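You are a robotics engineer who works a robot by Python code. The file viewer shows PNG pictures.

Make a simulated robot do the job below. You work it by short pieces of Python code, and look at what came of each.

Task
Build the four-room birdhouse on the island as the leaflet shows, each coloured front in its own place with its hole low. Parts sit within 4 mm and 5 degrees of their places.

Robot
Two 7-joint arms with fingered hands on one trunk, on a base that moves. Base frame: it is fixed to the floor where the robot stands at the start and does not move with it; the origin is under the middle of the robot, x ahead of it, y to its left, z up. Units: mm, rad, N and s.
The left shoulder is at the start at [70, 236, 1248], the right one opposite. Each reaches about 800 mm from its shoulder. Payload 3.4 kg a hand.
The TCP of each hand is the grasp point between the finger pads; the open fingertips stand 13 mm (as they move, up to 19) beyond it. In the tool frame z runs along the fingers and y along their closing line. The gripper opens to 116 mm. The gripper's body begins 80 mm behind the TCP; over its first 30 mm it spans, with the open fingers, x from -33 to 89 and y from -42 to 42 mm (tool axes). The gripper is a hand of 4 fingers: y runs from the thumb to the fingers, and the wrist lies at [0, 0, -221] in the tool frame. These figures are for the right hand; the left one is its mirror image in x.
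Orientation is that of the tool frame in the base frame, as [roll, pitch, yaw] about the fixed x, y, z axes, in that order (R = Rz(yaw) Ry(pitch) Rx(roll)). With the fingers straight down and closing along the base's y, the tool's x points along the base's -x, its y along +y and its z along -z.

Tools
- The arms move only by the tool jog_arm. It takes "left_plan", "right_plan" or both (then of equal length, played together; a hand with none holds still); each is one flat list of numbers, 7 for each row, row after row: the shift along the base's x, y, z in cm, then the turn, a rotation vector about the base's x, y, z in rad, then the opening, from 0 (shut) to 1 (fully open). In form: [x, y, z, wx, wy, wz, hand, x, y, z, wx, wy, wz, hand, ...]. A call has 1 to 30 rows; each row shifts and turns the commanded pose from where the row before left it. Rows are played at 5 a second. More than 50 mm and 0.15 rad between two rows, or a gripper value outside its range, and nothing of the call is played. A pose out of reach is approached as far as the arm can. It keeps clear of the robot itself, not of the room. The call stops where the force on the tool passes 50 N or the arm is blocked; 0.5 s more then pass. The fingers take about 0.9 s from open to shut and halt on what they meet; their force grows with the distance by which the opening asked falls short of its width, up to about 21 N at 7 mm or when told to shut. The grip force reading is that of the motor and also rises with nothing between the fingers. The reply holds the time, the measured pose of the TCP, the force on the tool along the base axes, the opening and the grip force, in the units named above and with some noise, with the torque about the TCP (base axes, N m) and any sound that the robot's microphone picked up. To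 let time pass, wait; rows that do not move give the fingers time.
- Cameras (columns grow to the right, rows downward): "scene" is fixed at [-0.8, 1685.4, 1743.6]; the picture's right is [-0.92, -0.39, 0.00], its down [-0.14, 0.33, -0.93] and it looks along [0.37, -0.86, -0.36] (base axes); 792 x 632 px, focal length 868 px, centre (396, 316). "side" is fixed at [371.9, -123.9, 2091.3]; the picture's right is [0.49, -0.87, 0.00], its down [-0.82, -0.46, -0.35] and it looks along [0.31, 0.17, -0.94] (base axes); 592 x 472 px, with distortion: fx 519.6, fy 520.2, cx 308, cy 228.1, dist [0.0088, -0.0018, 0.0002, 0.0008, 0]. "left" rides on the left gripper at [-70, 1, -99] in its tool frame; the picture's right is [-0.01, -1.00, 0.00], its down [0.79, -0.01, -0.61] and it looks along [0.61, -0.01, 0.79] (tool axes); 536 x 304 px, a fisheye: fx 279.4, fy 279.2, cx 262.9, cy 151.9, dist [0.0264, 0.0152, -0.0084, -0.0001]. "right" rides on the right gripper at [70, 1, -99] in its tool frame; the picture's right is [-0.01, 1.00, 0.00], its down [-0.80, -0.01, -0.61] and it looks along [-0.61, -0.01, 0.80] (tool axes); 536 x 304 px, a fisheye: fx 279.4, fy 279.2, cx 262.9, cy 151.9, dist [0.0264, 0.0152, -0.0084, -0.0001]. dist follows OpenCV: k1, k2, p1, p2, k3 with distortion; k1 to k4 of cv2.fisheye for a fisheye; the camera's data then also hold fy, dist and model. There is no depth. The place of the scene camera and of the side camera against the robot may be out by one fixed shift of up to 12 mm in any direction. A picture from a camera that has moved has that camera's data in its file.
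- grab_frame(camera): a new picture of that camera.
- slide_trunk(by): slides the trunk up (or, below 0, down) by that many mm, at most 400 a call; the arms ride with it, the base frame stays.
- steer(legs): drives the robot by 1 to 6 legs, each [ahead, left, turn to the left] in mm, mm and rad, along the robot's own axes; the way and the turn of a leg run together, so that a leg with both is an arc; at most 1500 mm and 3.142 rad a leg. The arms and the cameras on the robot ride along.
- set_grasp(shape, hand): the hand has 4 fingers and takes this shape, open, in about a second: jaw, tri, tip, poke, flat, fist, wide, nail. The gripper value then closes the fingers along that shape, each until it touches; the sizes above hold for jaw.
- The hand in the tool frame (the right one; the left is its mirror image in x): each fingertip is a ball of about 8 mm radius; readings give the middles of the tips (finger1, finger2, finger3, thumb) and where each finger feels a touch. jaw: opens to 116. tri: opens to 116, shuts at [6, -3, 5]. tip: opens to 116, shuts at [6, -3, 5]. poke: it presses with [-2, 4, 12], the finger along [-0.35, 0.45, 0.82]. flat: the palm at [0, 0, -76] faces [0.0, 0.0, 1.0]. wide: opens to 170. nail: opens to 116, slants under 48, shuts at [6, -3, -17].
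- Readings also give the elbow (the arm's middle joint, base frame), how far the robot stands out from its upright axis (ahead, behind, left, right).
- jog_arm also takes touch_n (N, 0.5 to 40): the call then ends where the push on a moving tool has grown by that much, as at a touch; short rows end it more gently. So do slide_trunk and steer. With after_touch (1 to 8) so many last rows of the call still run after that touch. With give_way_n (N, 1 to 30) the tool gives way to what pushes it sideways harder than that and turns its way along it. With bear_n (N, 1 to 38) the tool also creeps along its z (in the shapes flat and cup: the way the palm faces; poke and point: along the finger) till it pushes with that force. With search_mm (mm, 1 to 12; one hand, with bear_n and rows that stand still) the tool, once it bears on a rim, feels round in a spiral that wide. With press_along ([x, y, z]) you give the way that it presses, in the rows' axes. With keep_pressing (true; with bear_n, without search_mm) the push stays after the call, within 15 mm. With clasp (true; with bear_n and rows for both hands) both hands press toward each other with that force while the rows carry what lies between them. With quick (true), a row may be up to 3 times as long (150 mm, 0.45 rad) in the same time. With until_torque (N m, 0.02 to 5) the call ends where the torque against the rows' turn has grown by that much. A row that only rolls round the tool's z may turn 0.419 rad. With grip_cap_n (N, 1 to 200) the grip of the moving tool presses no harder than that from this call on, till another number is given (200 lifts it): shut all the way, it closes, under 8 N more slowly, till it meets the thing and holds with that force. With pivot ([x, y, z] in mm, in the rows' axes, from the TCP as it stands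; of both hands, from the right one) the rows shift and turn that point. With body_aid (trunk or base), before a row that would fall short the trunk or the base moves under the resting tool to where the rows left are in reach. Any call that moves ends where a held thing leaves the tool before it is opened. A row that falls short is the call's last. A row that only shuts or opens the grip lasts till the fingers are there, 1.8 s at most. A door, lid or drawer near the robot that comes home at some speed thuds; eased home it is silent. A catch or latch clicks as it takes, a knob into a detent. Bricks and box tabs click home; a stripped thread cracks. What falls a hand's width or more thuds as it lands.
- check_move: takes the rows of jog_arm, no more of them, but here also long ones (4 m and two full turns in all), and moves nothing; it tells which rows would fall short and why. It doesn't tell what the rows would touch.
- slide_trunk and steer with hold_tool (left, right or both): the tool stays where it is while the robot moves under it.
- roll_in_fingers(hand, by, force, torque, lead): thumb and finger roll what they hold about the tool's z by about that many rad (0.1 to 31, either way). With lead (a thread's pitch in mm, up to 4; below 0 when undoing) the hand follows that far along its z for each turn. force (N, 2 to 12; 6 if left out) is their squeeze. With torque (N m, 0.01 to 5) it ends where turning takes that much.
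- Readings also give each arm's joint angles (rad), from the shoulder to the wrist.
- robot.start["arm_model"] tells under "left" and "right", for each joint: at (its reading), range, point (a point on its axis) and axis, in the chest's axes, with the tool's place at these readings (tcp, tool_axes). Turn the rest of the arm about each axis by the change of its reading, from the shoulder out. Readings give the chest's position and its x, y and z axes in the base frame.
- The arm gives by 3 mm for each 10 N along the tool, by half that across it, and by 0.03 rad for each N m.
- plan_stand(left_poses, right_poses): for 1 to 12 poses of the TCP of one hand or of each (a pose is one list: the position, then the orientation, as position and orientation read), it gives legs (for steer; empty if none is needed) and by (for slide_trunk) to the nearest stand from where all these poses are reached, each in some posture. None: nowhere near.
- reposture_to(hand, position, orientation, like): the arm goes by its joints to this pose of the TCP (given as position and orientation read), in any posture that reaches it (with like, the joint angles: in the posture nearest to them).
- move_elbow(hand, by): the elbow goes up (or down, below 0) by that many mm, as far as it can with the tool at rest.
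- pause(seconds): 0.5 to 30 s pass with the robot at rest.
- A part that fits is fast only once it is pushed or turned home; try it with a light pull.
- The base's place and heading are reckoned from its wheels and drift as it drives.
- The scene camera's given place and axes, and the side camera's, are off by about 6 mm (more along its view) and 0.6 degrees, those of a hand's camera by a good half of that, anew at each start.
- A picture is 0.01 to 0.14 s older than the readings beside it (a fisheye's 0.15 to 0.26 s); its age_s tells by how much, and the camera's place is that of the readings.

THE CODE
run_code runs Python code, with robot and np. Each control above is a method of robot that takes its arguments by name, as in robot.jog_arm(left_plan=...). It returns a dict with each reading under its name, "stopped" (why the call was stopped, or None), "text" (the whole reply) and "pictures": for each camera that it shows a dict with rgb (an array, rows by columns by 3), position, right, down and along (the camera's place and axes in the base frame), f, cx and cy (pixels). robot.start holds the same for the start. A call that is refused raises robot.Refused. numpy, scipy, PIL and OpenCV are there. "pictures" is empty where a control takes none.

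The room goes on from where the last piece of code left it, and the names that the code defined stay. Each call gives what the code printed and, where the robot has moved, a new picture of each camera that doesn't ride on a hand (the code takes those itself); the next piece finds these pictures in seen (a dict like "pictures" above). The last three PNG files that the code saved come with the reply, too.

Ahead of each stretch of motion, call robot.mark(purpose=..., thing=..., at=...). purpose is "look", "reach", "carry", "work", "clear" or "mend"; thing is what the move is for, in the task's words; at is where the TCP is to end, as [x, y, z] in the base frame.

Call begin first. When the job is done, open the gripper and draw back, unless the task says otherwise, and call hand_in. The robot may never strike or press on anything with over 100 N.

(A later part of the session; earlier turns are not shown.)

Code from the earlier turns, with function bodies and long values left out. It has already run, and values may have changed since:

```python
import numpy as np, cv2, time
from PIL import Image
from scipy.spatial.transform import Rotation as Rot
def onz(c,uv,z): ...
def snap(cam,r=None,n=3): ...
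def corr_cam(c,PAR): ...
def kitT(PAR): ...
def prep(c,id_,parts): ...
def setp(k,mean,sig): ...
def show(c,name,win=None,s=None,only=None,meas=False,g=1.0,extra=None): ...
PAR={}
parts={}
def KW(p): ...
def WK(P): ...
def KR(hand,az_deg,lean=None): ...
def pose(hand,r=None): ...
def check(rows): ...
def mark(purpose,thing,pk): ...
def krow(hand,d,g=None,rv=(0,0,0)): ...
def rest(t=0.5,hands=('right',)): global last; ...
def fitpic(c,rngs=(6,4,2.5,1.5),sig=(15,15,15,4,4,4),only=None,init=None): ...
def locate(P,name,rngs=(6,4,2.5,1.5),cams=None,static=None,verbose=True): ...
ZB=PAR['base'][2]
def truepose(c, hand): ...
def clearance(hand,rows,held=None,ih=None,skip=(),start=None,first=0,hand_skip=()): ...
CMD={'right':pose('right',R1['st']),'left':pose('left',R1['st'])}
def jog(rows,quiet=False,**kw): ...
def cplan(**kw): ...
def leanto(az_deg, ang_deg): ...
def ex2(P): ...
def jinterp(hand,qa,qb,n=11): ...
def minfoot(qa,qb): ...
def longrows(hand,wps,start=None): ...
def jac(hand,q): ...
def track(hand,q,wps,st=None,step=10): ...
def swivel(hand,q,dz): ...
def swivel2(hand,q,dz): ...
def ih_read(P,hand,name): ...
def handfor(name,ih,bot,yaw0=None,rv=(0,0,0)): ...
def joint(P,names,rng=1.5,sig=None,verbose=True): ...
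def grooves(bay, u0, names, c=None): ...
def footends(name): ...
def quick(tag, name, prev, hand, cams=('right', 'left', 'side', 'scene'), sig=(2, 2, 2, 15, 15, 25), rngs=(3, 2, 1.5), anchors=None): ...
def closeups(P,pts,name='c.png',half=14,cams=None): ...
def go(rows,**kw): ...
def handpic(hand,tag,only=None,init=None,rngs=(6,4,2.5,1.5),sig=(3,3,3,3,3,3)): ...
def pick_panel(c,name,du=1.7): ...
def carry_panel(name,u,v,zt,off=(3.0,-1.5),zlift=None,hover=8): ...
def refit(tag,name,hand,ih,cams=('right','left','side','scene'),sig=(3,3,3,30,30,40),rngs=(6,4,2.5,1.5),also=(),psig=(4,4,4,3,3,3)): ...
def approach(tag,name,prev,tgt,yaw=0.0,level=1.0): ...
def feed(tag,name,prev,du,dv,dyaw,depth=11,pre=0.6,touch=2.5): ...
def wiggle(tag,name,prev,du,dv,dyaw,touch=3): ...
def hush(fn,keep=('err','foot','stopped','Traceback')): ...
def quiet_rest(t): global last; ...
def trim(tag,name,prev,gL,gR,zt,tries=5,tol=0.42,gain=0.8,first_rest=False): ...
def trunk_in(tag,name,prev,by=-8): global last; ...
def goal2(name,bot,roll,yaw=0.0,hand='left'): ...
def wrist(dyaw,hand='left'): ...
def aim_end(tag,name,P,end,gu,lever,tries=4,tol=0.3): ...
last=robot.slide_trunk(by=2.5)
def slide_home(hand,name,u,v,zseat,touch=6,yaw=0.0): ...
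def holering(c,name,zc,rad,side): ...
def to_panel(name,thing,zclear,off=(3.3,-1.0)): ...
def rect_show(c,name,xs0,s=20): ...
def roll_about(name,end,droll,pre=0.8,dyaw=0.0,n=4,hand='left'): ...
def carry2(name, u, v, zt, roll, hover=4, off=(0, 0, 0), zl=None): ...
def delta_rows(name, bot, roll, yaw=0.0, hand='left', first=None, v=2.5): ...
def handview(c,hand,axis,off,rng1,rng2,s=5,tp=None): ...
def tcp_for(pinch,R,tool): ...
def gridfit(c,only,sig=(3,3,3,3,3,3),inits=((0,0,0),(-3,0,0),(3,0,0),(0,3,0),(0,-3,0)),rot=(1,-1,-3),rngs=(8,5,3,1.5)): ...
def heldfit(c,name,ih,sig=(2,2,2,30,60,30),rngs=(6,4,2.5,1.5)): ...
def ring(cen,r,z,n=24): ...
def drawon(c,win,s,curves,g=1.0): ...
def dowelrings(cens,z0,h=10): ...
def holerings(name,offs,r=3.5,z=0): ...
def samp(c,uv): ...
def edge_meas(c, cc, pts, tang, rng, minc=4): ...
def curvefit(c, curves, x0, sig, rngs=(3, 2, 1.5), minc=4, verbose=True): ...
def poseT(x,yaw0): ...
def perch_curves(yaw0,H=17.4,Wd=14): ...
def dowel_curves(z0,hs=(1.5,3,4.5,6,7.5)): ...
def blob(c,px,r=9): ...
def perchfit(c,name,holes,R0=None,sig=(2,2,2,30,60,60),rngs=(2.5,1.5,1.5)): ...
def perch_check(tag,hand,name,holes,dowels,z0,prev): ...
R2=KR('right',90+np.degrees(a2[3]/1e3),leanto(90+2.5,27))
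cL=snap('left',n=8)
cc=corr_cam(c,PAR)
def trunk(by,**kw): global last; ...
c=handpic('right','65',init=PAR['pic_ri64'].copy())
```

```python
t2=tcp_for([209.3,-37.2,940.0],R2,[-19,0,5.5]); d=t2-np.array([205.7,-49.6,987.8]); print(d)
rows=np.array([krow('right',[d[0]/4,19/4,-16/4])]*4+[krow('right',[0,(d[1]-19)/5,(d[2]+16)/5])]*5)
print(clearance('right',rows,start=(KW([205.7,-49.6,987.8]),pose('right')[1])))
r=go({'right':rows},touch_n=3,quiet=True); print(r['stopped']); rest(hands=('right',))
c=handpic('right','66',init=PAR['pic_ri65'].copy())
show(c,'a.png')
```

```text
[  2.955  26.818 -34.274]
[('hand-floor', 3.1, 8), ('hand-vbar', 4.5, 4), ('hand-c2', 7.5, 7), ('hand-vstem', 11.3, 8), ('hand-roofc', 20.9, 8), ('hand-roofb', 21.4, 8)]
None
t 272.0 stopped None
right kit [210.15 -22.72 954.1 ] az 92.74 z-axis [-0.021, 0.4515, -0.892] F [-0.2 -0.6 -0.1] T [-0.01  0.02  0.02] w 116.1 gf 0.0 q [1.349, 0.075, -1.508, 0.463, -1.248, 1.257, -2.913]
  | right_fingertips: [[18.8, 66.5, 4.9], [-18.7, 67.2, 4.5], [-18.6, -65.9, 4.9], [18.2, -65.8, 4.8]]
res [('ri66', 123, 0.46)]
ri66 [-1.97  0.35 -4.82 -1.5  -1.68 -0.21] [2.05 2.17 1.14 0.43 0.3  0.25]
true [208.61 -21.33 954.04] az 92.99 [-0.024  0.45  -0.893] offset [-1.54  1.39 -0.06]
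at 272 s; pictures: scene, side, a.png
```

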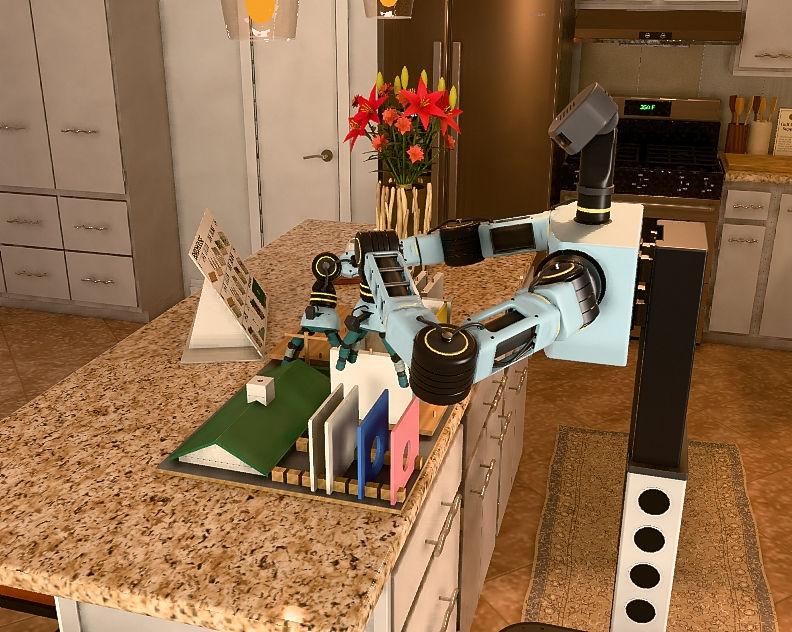

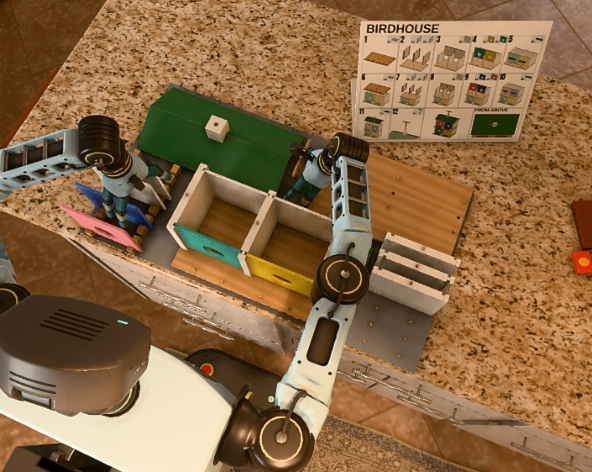

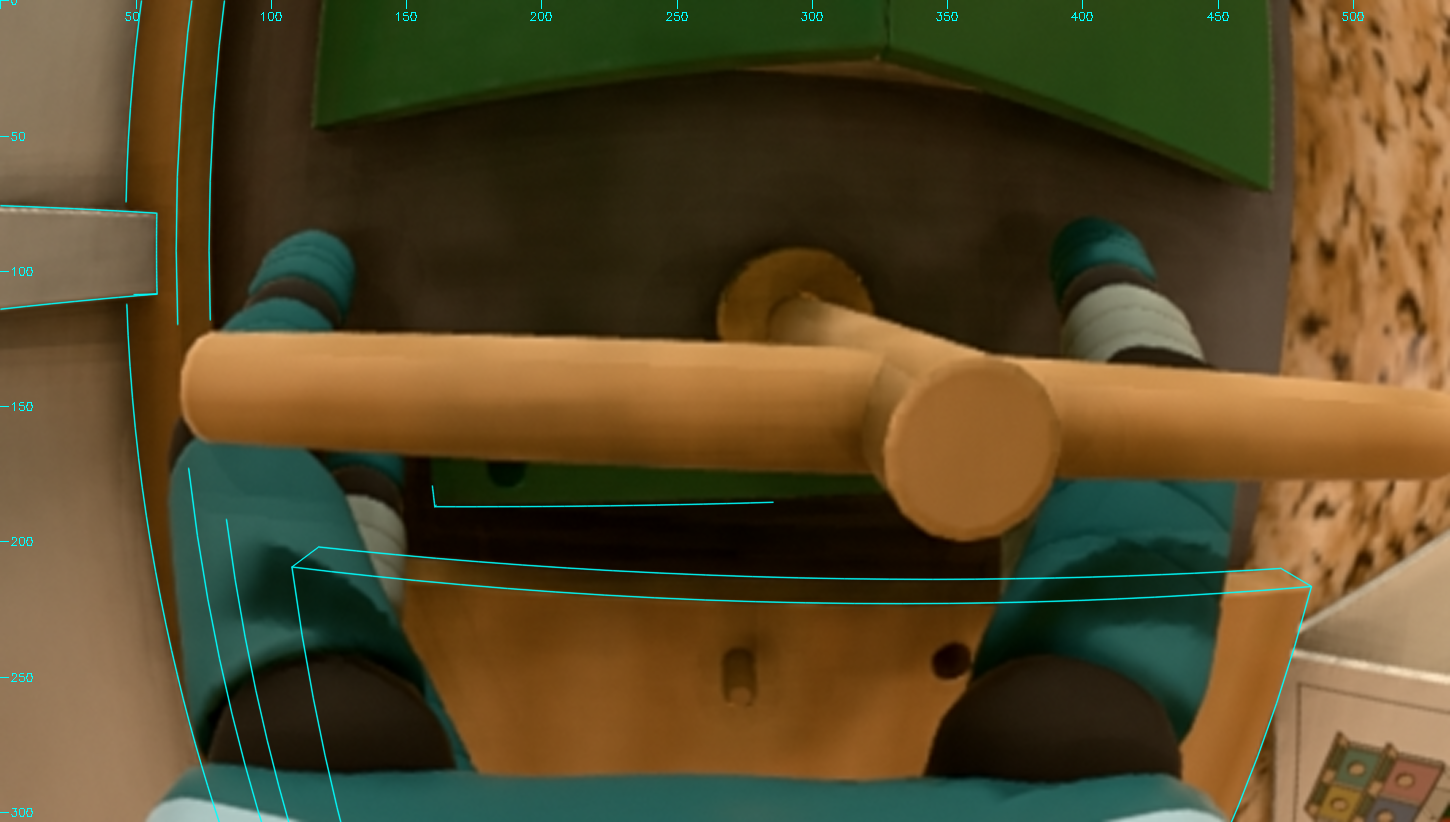

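```python
rows=np.array([krow('right',[0.3,-1.8,0],112/116),krow('right',[0,0,0],104/116),krow('right',[0,0,0],94/116),krow('right',[0,0,0],84/116)])
r=jog({'right':rows},quiet=True); print(r['stopped']); rest(hands=('right',))
c=snap('right'); prep(c,'ri67',parts); show(c,'a.png',only=[])
```

```text
None
t 275.9 stopped None
right kit [211.04 -24.63 953.2 ] az 92.74 z-axis [-0.021, 0.4515, -0.892] F [ 0.2  0.1 -0.5] T [-0.03 -0.04  0.  ] w 85.7 gf 0.1 q [1.349, 0.075, -1.506, 0.457, -1.248, 1.26, -2.92]
  | right_fingertips: [[18.8, 49.6, 4.6], [-18.9, 54.8, 3.0], [-19.3, -55.1, 4.5], [17.7, -50.5, 5.2]]
  | right_touch: [-, [-19.1, 49.2, 0.9], [-19.4, -49.9, 1.9], -]
at 276 s; pictures: scene, side, a.png
```

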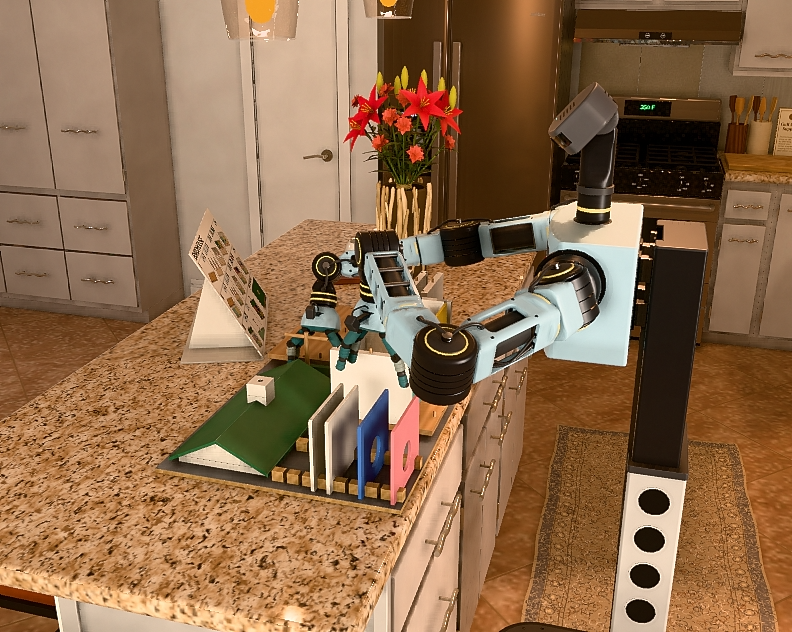

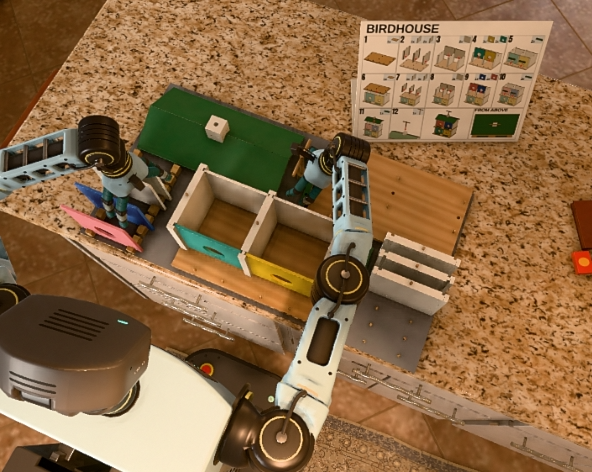

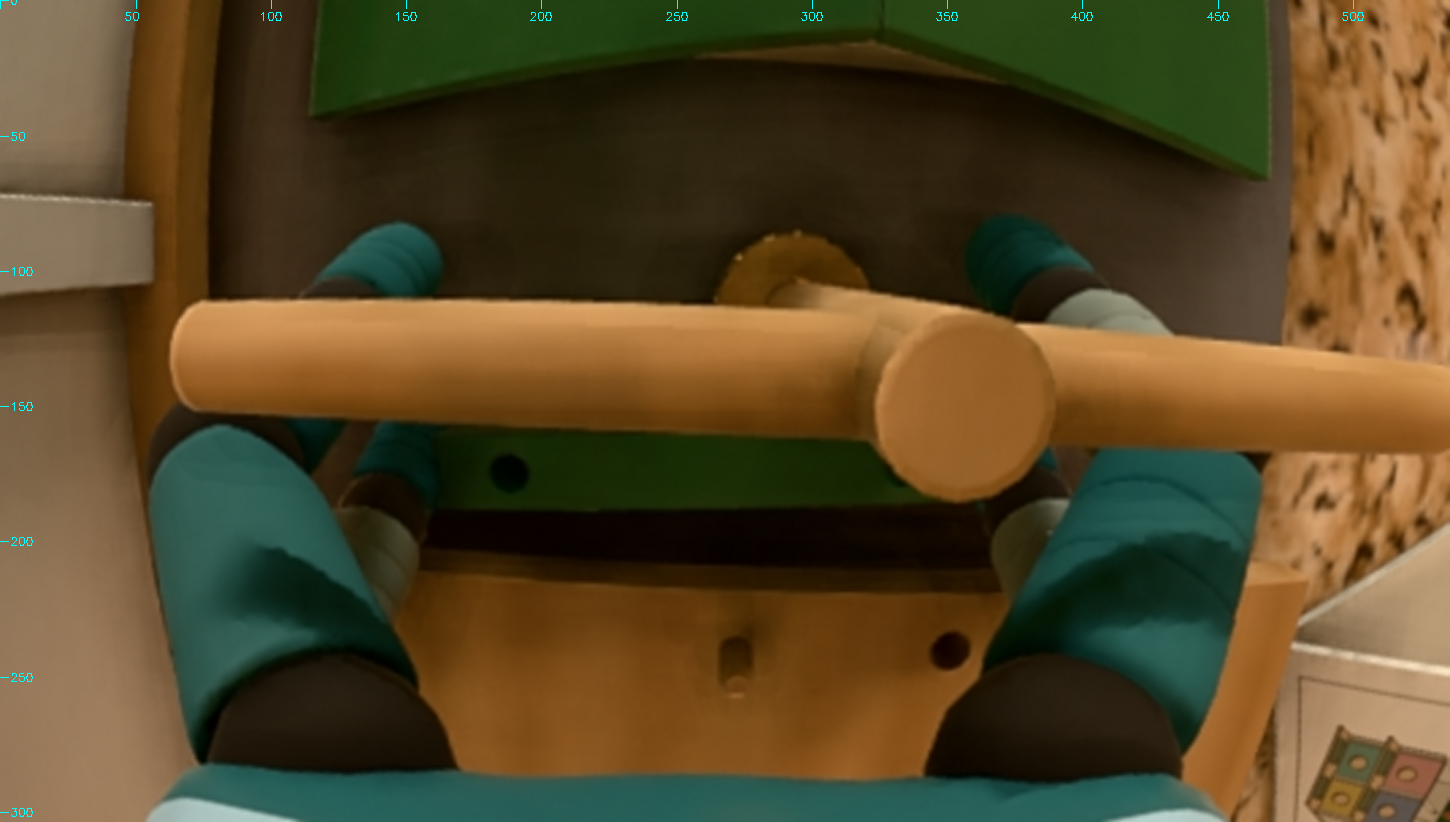

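```python
rows=np.array([krow('right',[0,-2,7]),krow('right',[0,-3,9]),krow('right',[0,-4,9]),krow('right',[0,-6,10]),krow('right',[-1,-10,8]),krow('right',[-1,-9,4])])
print(clearance('right',rows,start=(KW([209.4,-23.2,953.3]),pose('right')[1])))
mark('carry','green perch',[-80,-81.5,972])
r=go({'right':rows},quiet=True); print(r['stopped']); rest(hands=('right',))
c=handpic('right','68',only=[n for n in parts if n!='c2'],init=PAR['pic_ri65'].copy())
p,R=truepose(c,'right'); Rw=kitT(PAR)[0]@Rot.from_euler('z',0.047).as_matrix(); ih=(R.T@Rw,np.array([-17,0,0.5]))
parts['c2']=dict(parts['c2'],edges=range(12),yaw0=0)
show(c,'a.png',only=['floor'])
```

```text
[('hand-c2', -8.4, 0), ('hand-vbar', 2.8, 2), ('hand-floor', 3.6, 0), ('hand-vstem', 11.9, 0), ('hand-vhold', 13.4, 0), ('hand-roofc', 19.3, 0), ('hand-roofb', 24.1, 0)]
None
t 278.3 stopped None
right kit [ 207.77  -58.58 1000.3 ] az 92.74 z-axis [-0.021, 0.4515, -0.892] F [-0.6 -0.2 -0.3] T [-0.02  0.01 -0.01] w 85.6 gf 0.0 q [1.419, 0.274, -1.496, 0.726, -1.25, 1.311, -2.819]
  | right_fingertips: [[18.8, 49.6, 4.6], [-19.2, 54.7, 4.4], [-19.5, -53.6, 4.0], [17.7, -50.5, 5.2]]
  | right_touch: [-, [-19.1, 51.3, 1.8], [-19.3, -48.8, 1.9], -]
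res [('ri68', 82, 0.26)]
ri68 [-2.74 -2.48  0.19 -0.95 -1.25 -0.12] [1.97 2.79 2.42 0.79 0.51 1.06]
true [ 206.48  -57.71 1000.25] az 92.63 [-0.023  0.449 -0.893] offset [-1.29  0.87 -0.05]
at 278 s; pictures: scene, side, a.png
```

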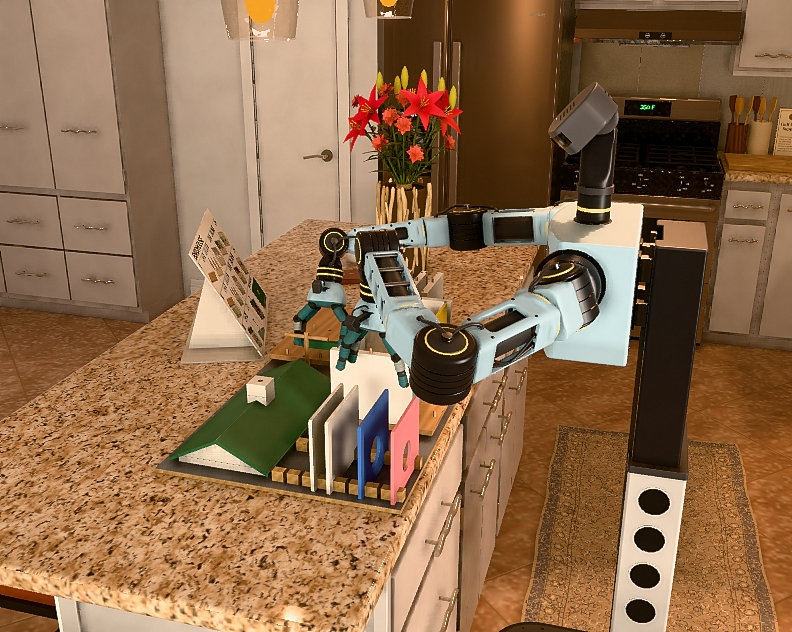

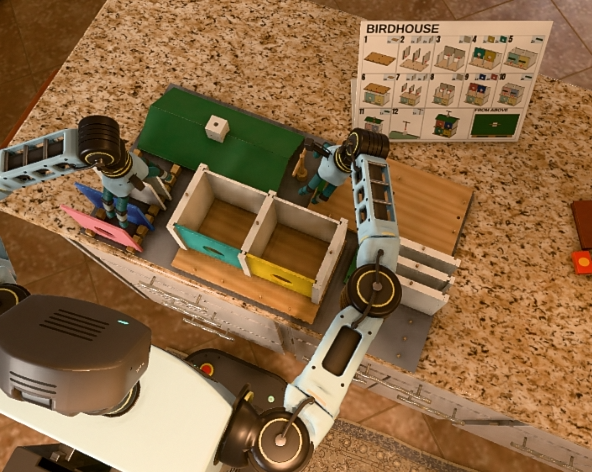

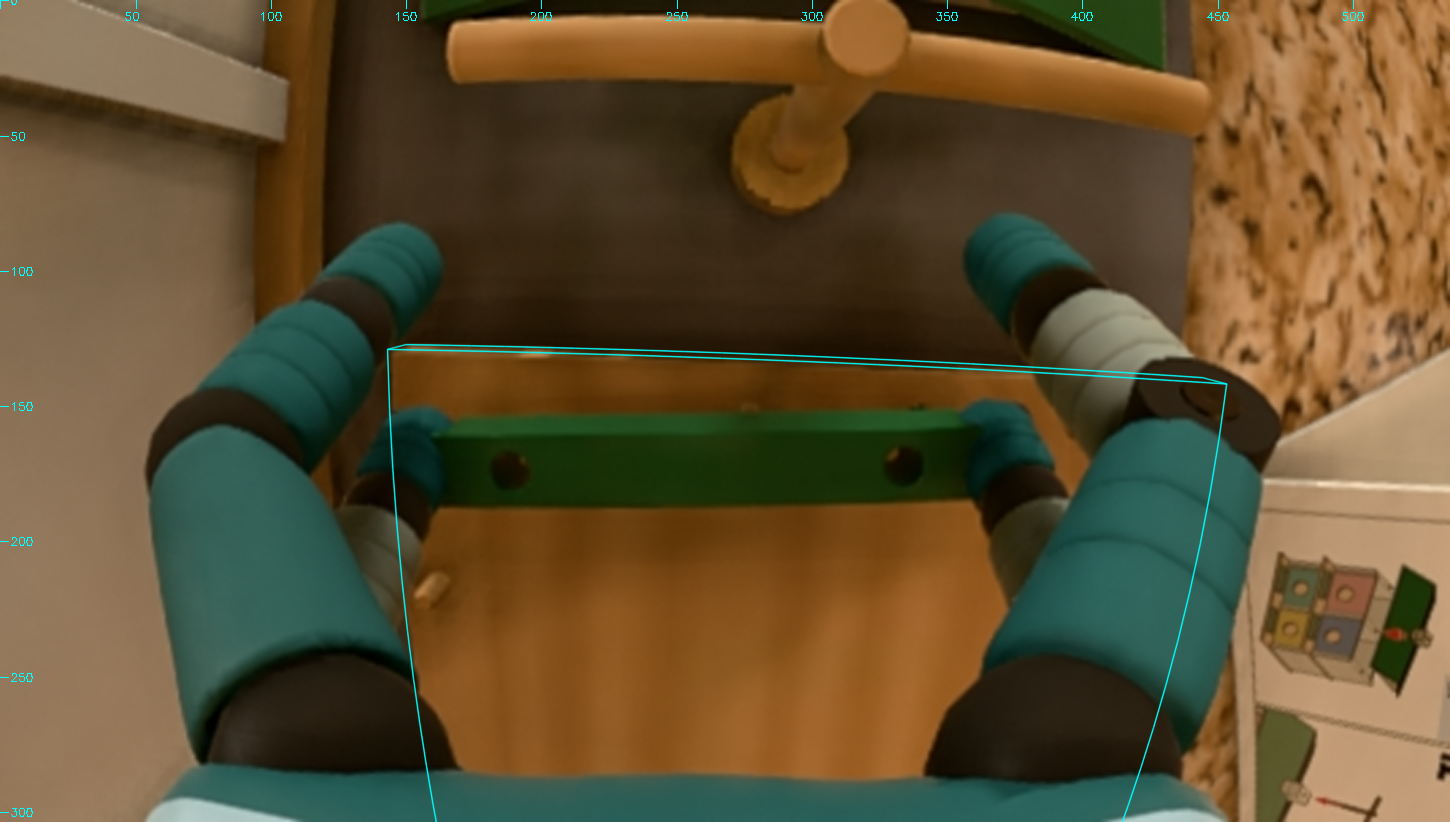

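```python
ih1,hb=perchfit(c,'c2',[(188,173.5),(334,172)])
show(c,'a.png',(130,130,400,220),5,only=['c2'])
trunk(150); rest(hands=('right',))
```

```text
holes [[187.6, 174.1], [334.3, 172.2]] start [208.8 -74.6 993.8  51.6  -0.    0.6]
fit [208.52 -74.86 992.58  55.83  -2.9  -14.49] sd [ 0.19  0.08  0.26  4.88  4.34 19.92] n 69 rms px 0.51
holes below [[243.71, -72.96, 975.68], [173.83, -76.87, 974.68]]
in hand [[0.015, 0.892, 0.453], [1.0, -0.009, -0.016], [-0.01, 0.453, -0.892]] [-18.83   1.25  -0.9 ]
trunk None [234.2, 110.0, 1419.1] 
t 281.6 stopped None
right kit [ 208.32  -59.05 1150.  ] az 92.74 z-axis [-0.021, 0.4515, -0.892] F [-0.3  0.2 -0.4] T [-0.01 -0.02 -0.02] w 85.7 gf 0.1 q [1.417, 0.272, -1.494, 0.723, -1.25, 1.311, -2.82]
  | right_fingertips: [[18.8, 49.6, 4.6], [-19.2, 54.7, 4.4], [-19.5, -53.6, 4.0], [17.7, -50.5, 5.2]]
  | right_touch: [-, [-19.2, 50.4, 1.7], [-19.2, -49.2, 2.1], -]
at 282 s; pictures: scene, side, a.png
```

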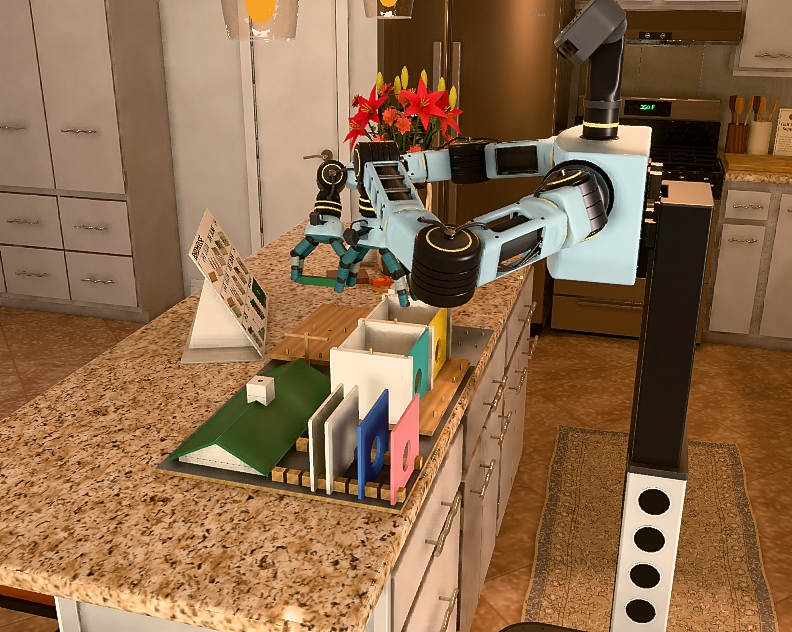

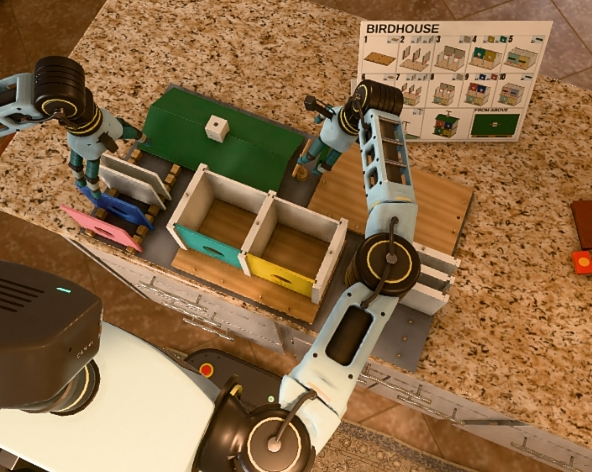

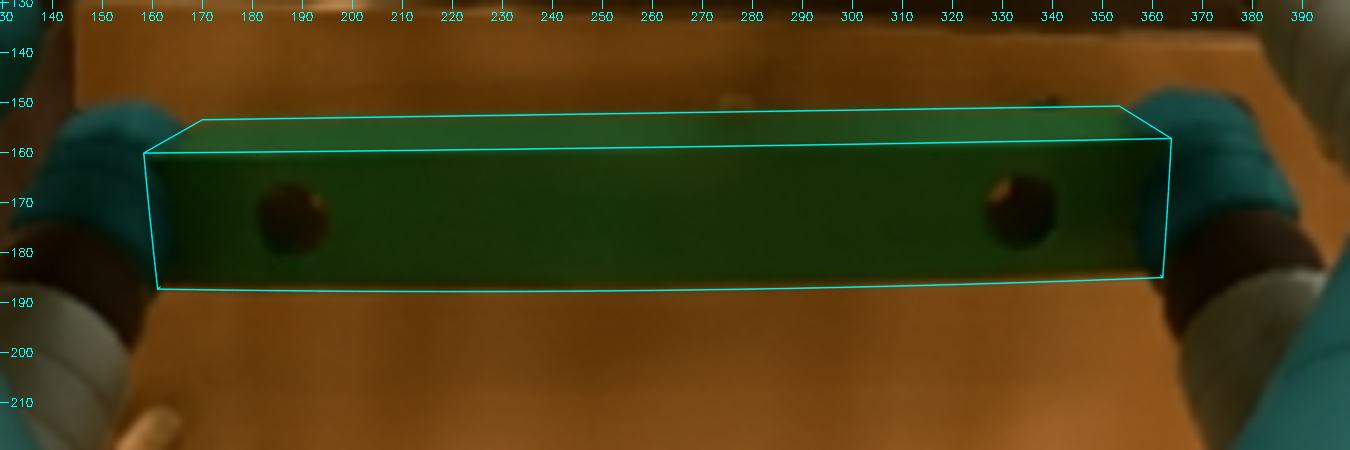

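```python
ih=ih1; parts['c2']=dict(parts['c2'],yaw0=-np.pi/2)
pg,Rg=handfor('c2',ih,[-106,-81.5,975]); pk=WK(pg); print(pk,(kitT(PAR)[0].T@Rg).round(3))
pf,_=handfor('c2',ih,[-94.9,-81.5,ZB+4])
wps=[([40,-82,1140],KR('right',35,leanto(45,12))),([-99,-82,1128],KR('right',0,leanto(0,7))),(pk+[-6,0,35],Rg),(pk,Rg)]
rows=cplan(v=38,w=0.13,blend=[50,25,20],right=[(KW(p),R) for p,R in wps])
print(len(rows['right']),clearance('right',rows['right'],'c2',ih)); print(check(rows).split('\n')[0])
print(track('right',last['right_joint angles'],wps+[(WK(pf),Rg)])); print(check(longrows('right',wps+[(WK(pf),Rg)])).split('\n')[0])
print(clearance('right',np.array([np.r_[0,0,0,0,0,0,84/116]]),'c2',ih,start=(pf,Rg)))
```

```text
[ -88.791  -80.534 1000.116] [[ 0.892 -0.009  0.453]
 [-0.015 -1.     0.01 ]
 [ 0.453 -0.016 -0.892]]
18 [('hand-p4', 12.1, 17), ('hand-w4', 16.2, 17), ('hand-w3', 20.0, 17)]
every row is in reach
(array([ 1.207,  0.574, -2.187,  2.162, -2.817,  1.31 ,  0.467]), np.float64(0.0))
every row is in reach
[('hand-p4', -1.2, 0), ('held-base', 4.0, 0), ('hand-base', 7.2, 0), ('hand-w4', 11.5, 0), ('hand-w3', 12.9, 0)]
at 282 s; pictures: scene, side
```

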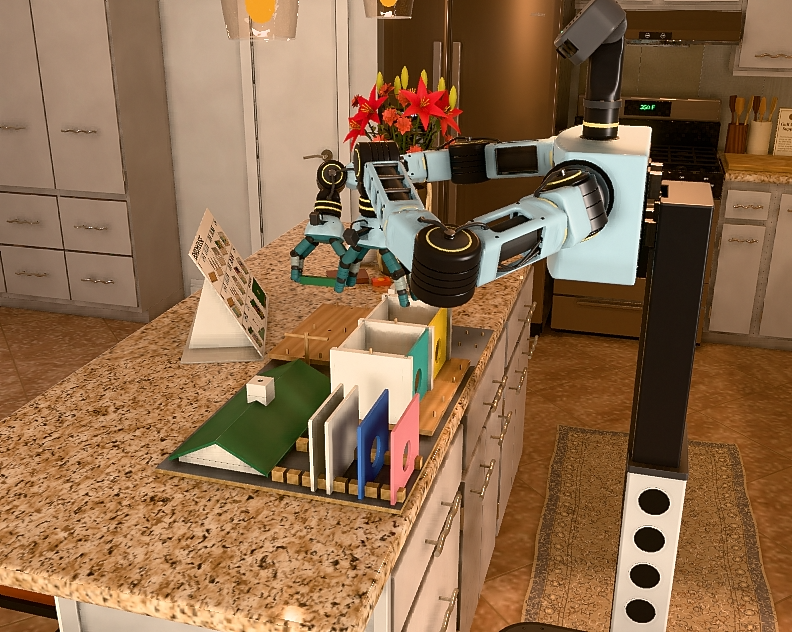

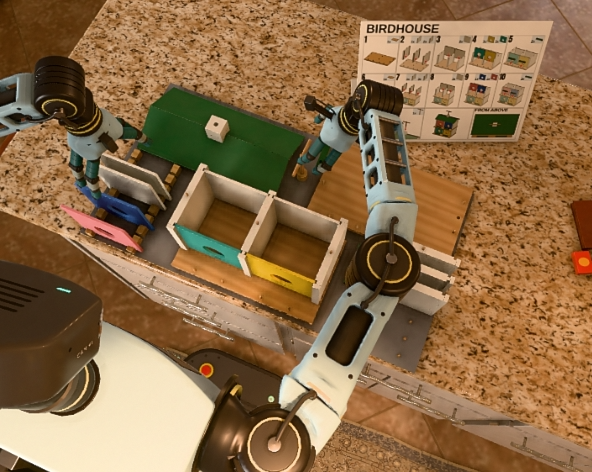

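```python
pg,Rg=handfor('c2',ih,[-105,-81.5,975],rv=(0,-0.055,0)); pk=WK(pg)
pf,_=handfor('c2',ih,[-94.9,-81.5,ZB+4],rv=(0,-0.055,0))
wps=[([40,-82,1140],KR('right',35,leanto(45,12))),([-99,-82,1128],KR('right',0,leanto(0,7))),(pk+[-6,0,35],Rg),(pk,Rg)]
print(clearance('right',np.array([np.r_[0,0,0,0,0,0,84/116]]),'c2',ih,start=(pf,Rg)))
t_=check(longrows('right',wps+[(WK(pf),Rg)])).split('\n')[0]; print(t_); assert 'every row' in t_
rows=cplan(v=36,w=0.12,blend=[50,25,20],right=[(KW(p),R) for p,R in wps])
r=go(rows); rest(hands=('right',))
c=snap('right'); prep(c,'ri69',parts); gridfit(c,[n for n in parts if n!='c2'],rot=(0,0,0))
o,hb=perchfit(c,'c2',[(188,173.5),(334,172)])
show(c,'a.png')
```

```text
[('hand-p4', 0.5, 0), ('held-base', 3.6, 0), ('hand-base', 7.3, 0), ('hand-w4', 12.3, 0), ('hand-w3', 13.8, 0)]
every row is in reach
t 286.7 stopped None
right kit [ -92.25  -79.16 1000.6 ] az -0.66 z-axis [0.5004, 0.0089, -0.8657] F [-0.   0.5 -0.4] T [0.02 0.03 0.03] w 85.7 gf 0.1 q [1.241, 0.557, -2.222, 2.262, -2.861, 1.417, 0.531]
  | right_fingertips: [[18.8, 49.6, 4.6], [-19.2, 54.7, 4.4], [-19.5, -53.6, 4.0], [17.7, -50.5, 5.2]]
  | right_touch: [-, [-18.7, 50.8, 3.0], [-18.9, -48.6, 2.1], -]
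  | right joints allow a turn about the tool's z of: [2.443, -4.014]
t 287.2 stopped None
right kit [ -91.34  -79.06 1001.  ] az -0.66 z-axis [0.5004, 0.0089, -0.8657] F [-0.3 -0.2  0.1] T [-0.   -0.01 -0.03] w 85.7 gf 0.0 q [1.244, 0.56, -2.222, 2.262, -2.859, 1.415, 0.529]
  | right_fingertips: [[18.8, 49.6, 4.6], [-19.2, 54.7, 4.4], [-19.5, -53.6, 4.0], [17.7, -50.5, 5.2]]
  | right_touch: [-, [-19.0, 50.6, 1.7], [-19.0, -48.7, 1.8], -]
res [('ri69', 197, 0.2)]
ri69 [ 0.11  2.41 -1.49 -0.35  1.22 -0.46] [0.92 2.23 0.75 0.36 0.1  0.56]
true [ -92.47  -79.   1001.61] az -0.48 [ 0.5    0.008 -0.866] offset [-1.14  0.06  0.61]
holes [[188.6, 174.2], [334.8, 172.9]] start [-108.3  -80.2  995.6    3.    -6.2  -54.3]
fit [-107.97  -80.4   994.68    0.67   24.75  -43.66] sd [ 0.05  0.19  0.23  3.94 19.41  3.72] n 69 rms px 0.48
holes below [[-107.25, -44.98, 978.16], [-107.17, -114.96, 976.43]]
in hand [[-0.004, 0.887, 0.462], [1.0, -0.003, 0.014], [0.014, 0.462, -0.887]] [-16.88   1.51  -1.76]
at 287 s; pictures: scene, side, a.png
```

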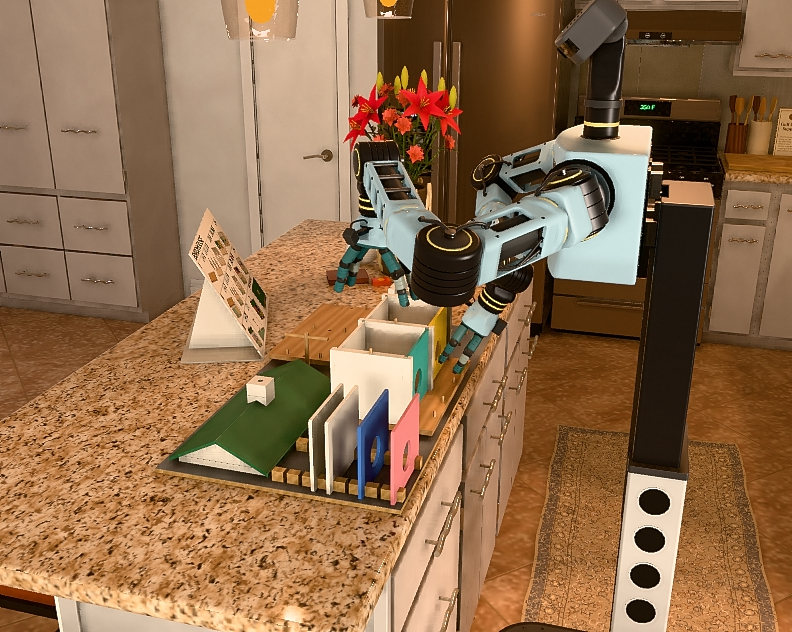

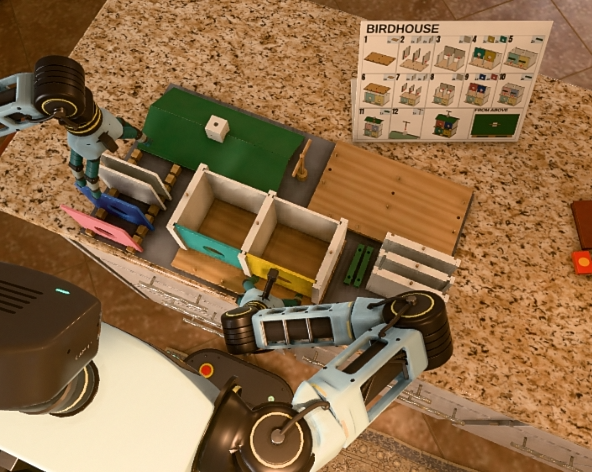

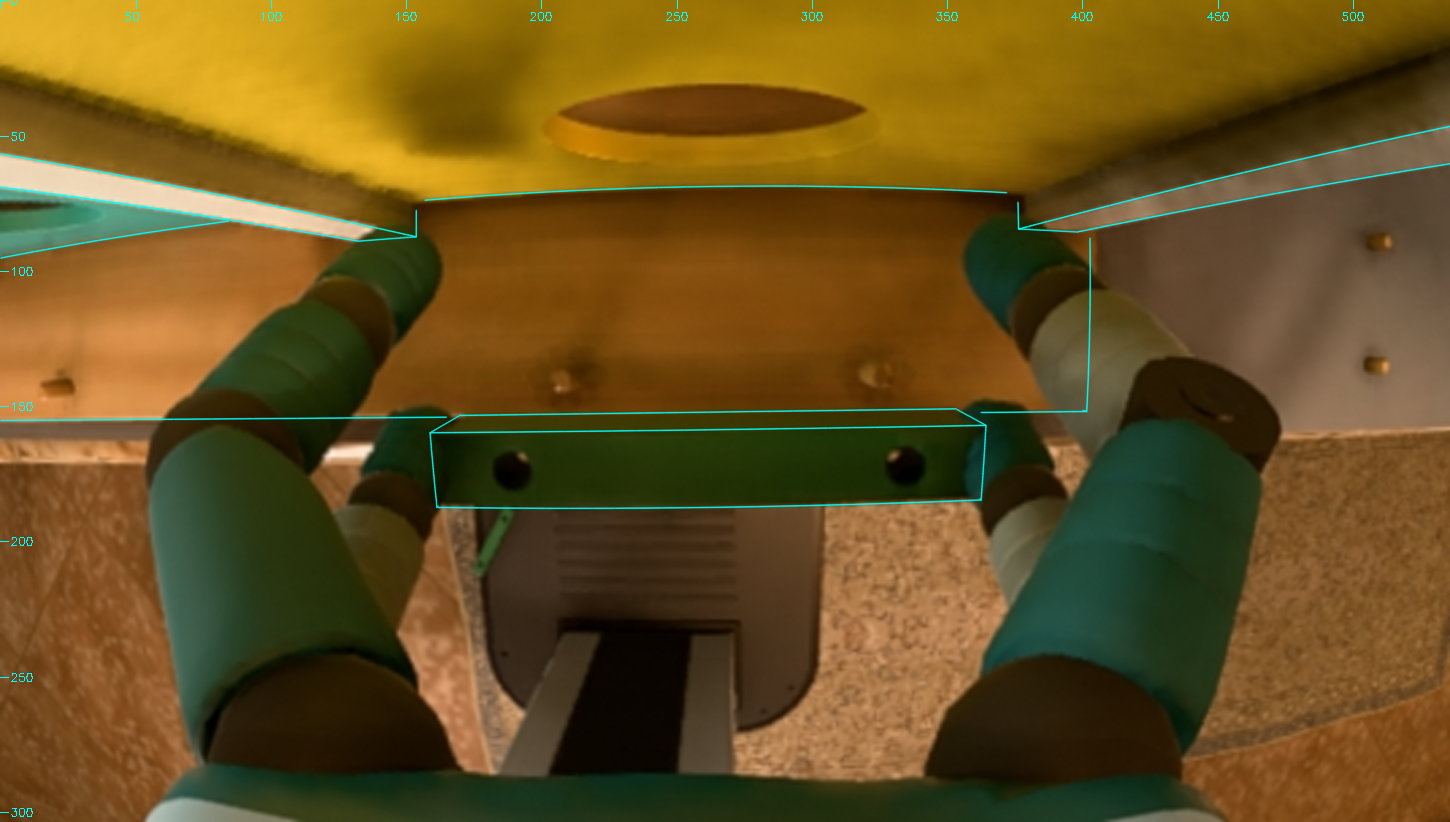

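```python
cR69=c; cc=corr_cam(c,PAR)
cv=dowelrings([(-95,-46.5),(-95,-116.5),(-95,46.5)],ZB,12)
Image.fromarray(np.hstack([drawon(c,(192,125,222,155),16,cv,0.7),drawon(c,(308,123,338,153),16,cv,0.7),drawon(c,(6,127,36,157),16,cv,0.7)])).save('a.png')
Image.fromarray(drawon(c,(160,180,210,225),16,[],0.7)).save('b.png')
```

```text
at 287 s; pictures: a.png, b.png
```

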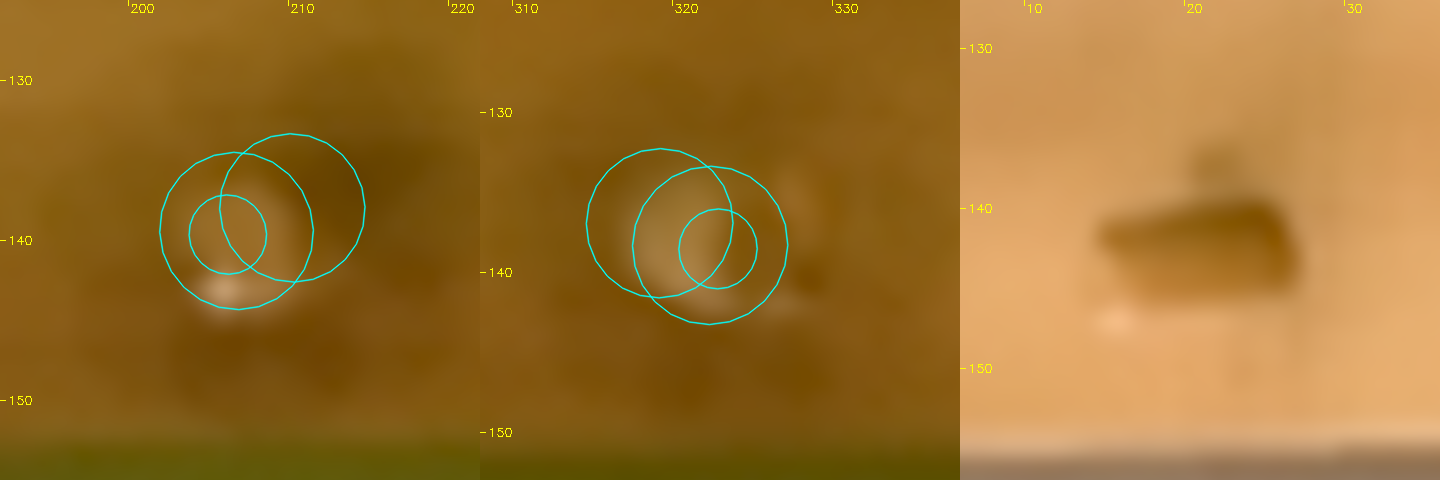

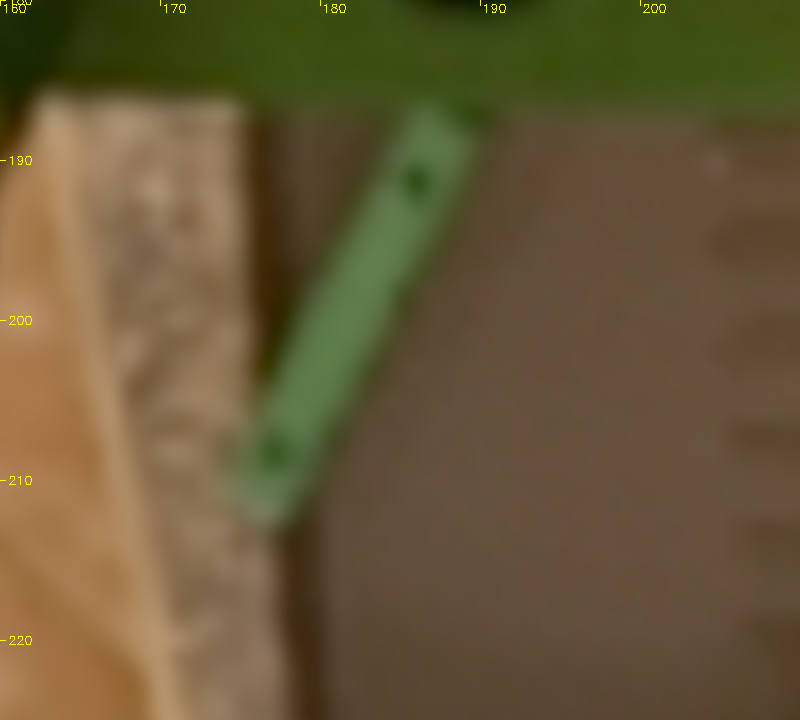

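```python
ih=o
r=go({'right':np.array([krow('right',[12/4,-1.7/4,-14.8/4],rv=(-0.002,0,0))]*4)},quiet=True); rest(hands=('right',))
c=snap('right'); prep(c,'ri70',parts); hush(lambda:fitpic(c,rngs=(4,2.5,1.5),sig=(3,3,3,3,3,3),only=[n for n in parts if n!='c2'],init=PAR['pic_ri69'].copy()),keep=('res','ri70'))
o,hb=perchfit(c,'c2',[(188,173.5),(334,172)])
Image.fromarray(drawon(c,(120,60,420,200),5,dowelrings([(-95.2,-46.7),(-95.2,-116.7)],ZB,12)+holerings('c2',[(35,0),(-35,0)])+holerings('c2',[(35,0),(-35,0)],z=-17.4),0.7)).save('b.png'); show(c,'a.png')
```

```text
t 289.0 stopped None
right kit [-78.58 -80.15 984.9 ] az -0.37 z-axis [0.5012, 0.0014, -0.8653] F [-0.1 -0.  -0.2] T [-0.   -0.02  0.01] w 85.7 gf 0.0 q [1.227, 0.545, -2.222, 2.19, -2.864, 1.372, 0.517]
  | right_fingertips: [[18.8, 49.6, 4.6], [-19.2, 54.7, 4.4], [-19.5, -53.6, 4.0], [17.7, -50.5, 5.2]]
  | right_touch: [-, [-18.8, 50.6, 1.6], [-18.4, -49.0, 2.1], -]
res [('ri70', 124, 0.26)]
ri70 [ 0.55  1.95 -0.81  0.21  1.91 -1.32] [1.01 2.61 0.77 0.58 0.11 0.6 ]
holes [[188.5, 174.2], [335.1, 174.4]] start [-97.3 -82.6 980.  -13.3  12.9 -44.9]
fit [-96.61 -82.51 978.87  -1.29  27.56 -45.72] sd [ 0.06  0.17  0.23  3.82 17.76  4.06] n 68 rms px 0.47
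holes below [[-95.79, -47.04, 962.46], [-95.84, -117.02, 960.53]]
in hand [[-0.011, 0.887, 0.462], [1.0, -0.001, 0.026], [0.023, 0.462, -0.887]] [-17.94   1.98  -1.67]
at 289 s; pictures: scene, side, b.png, a.png
```

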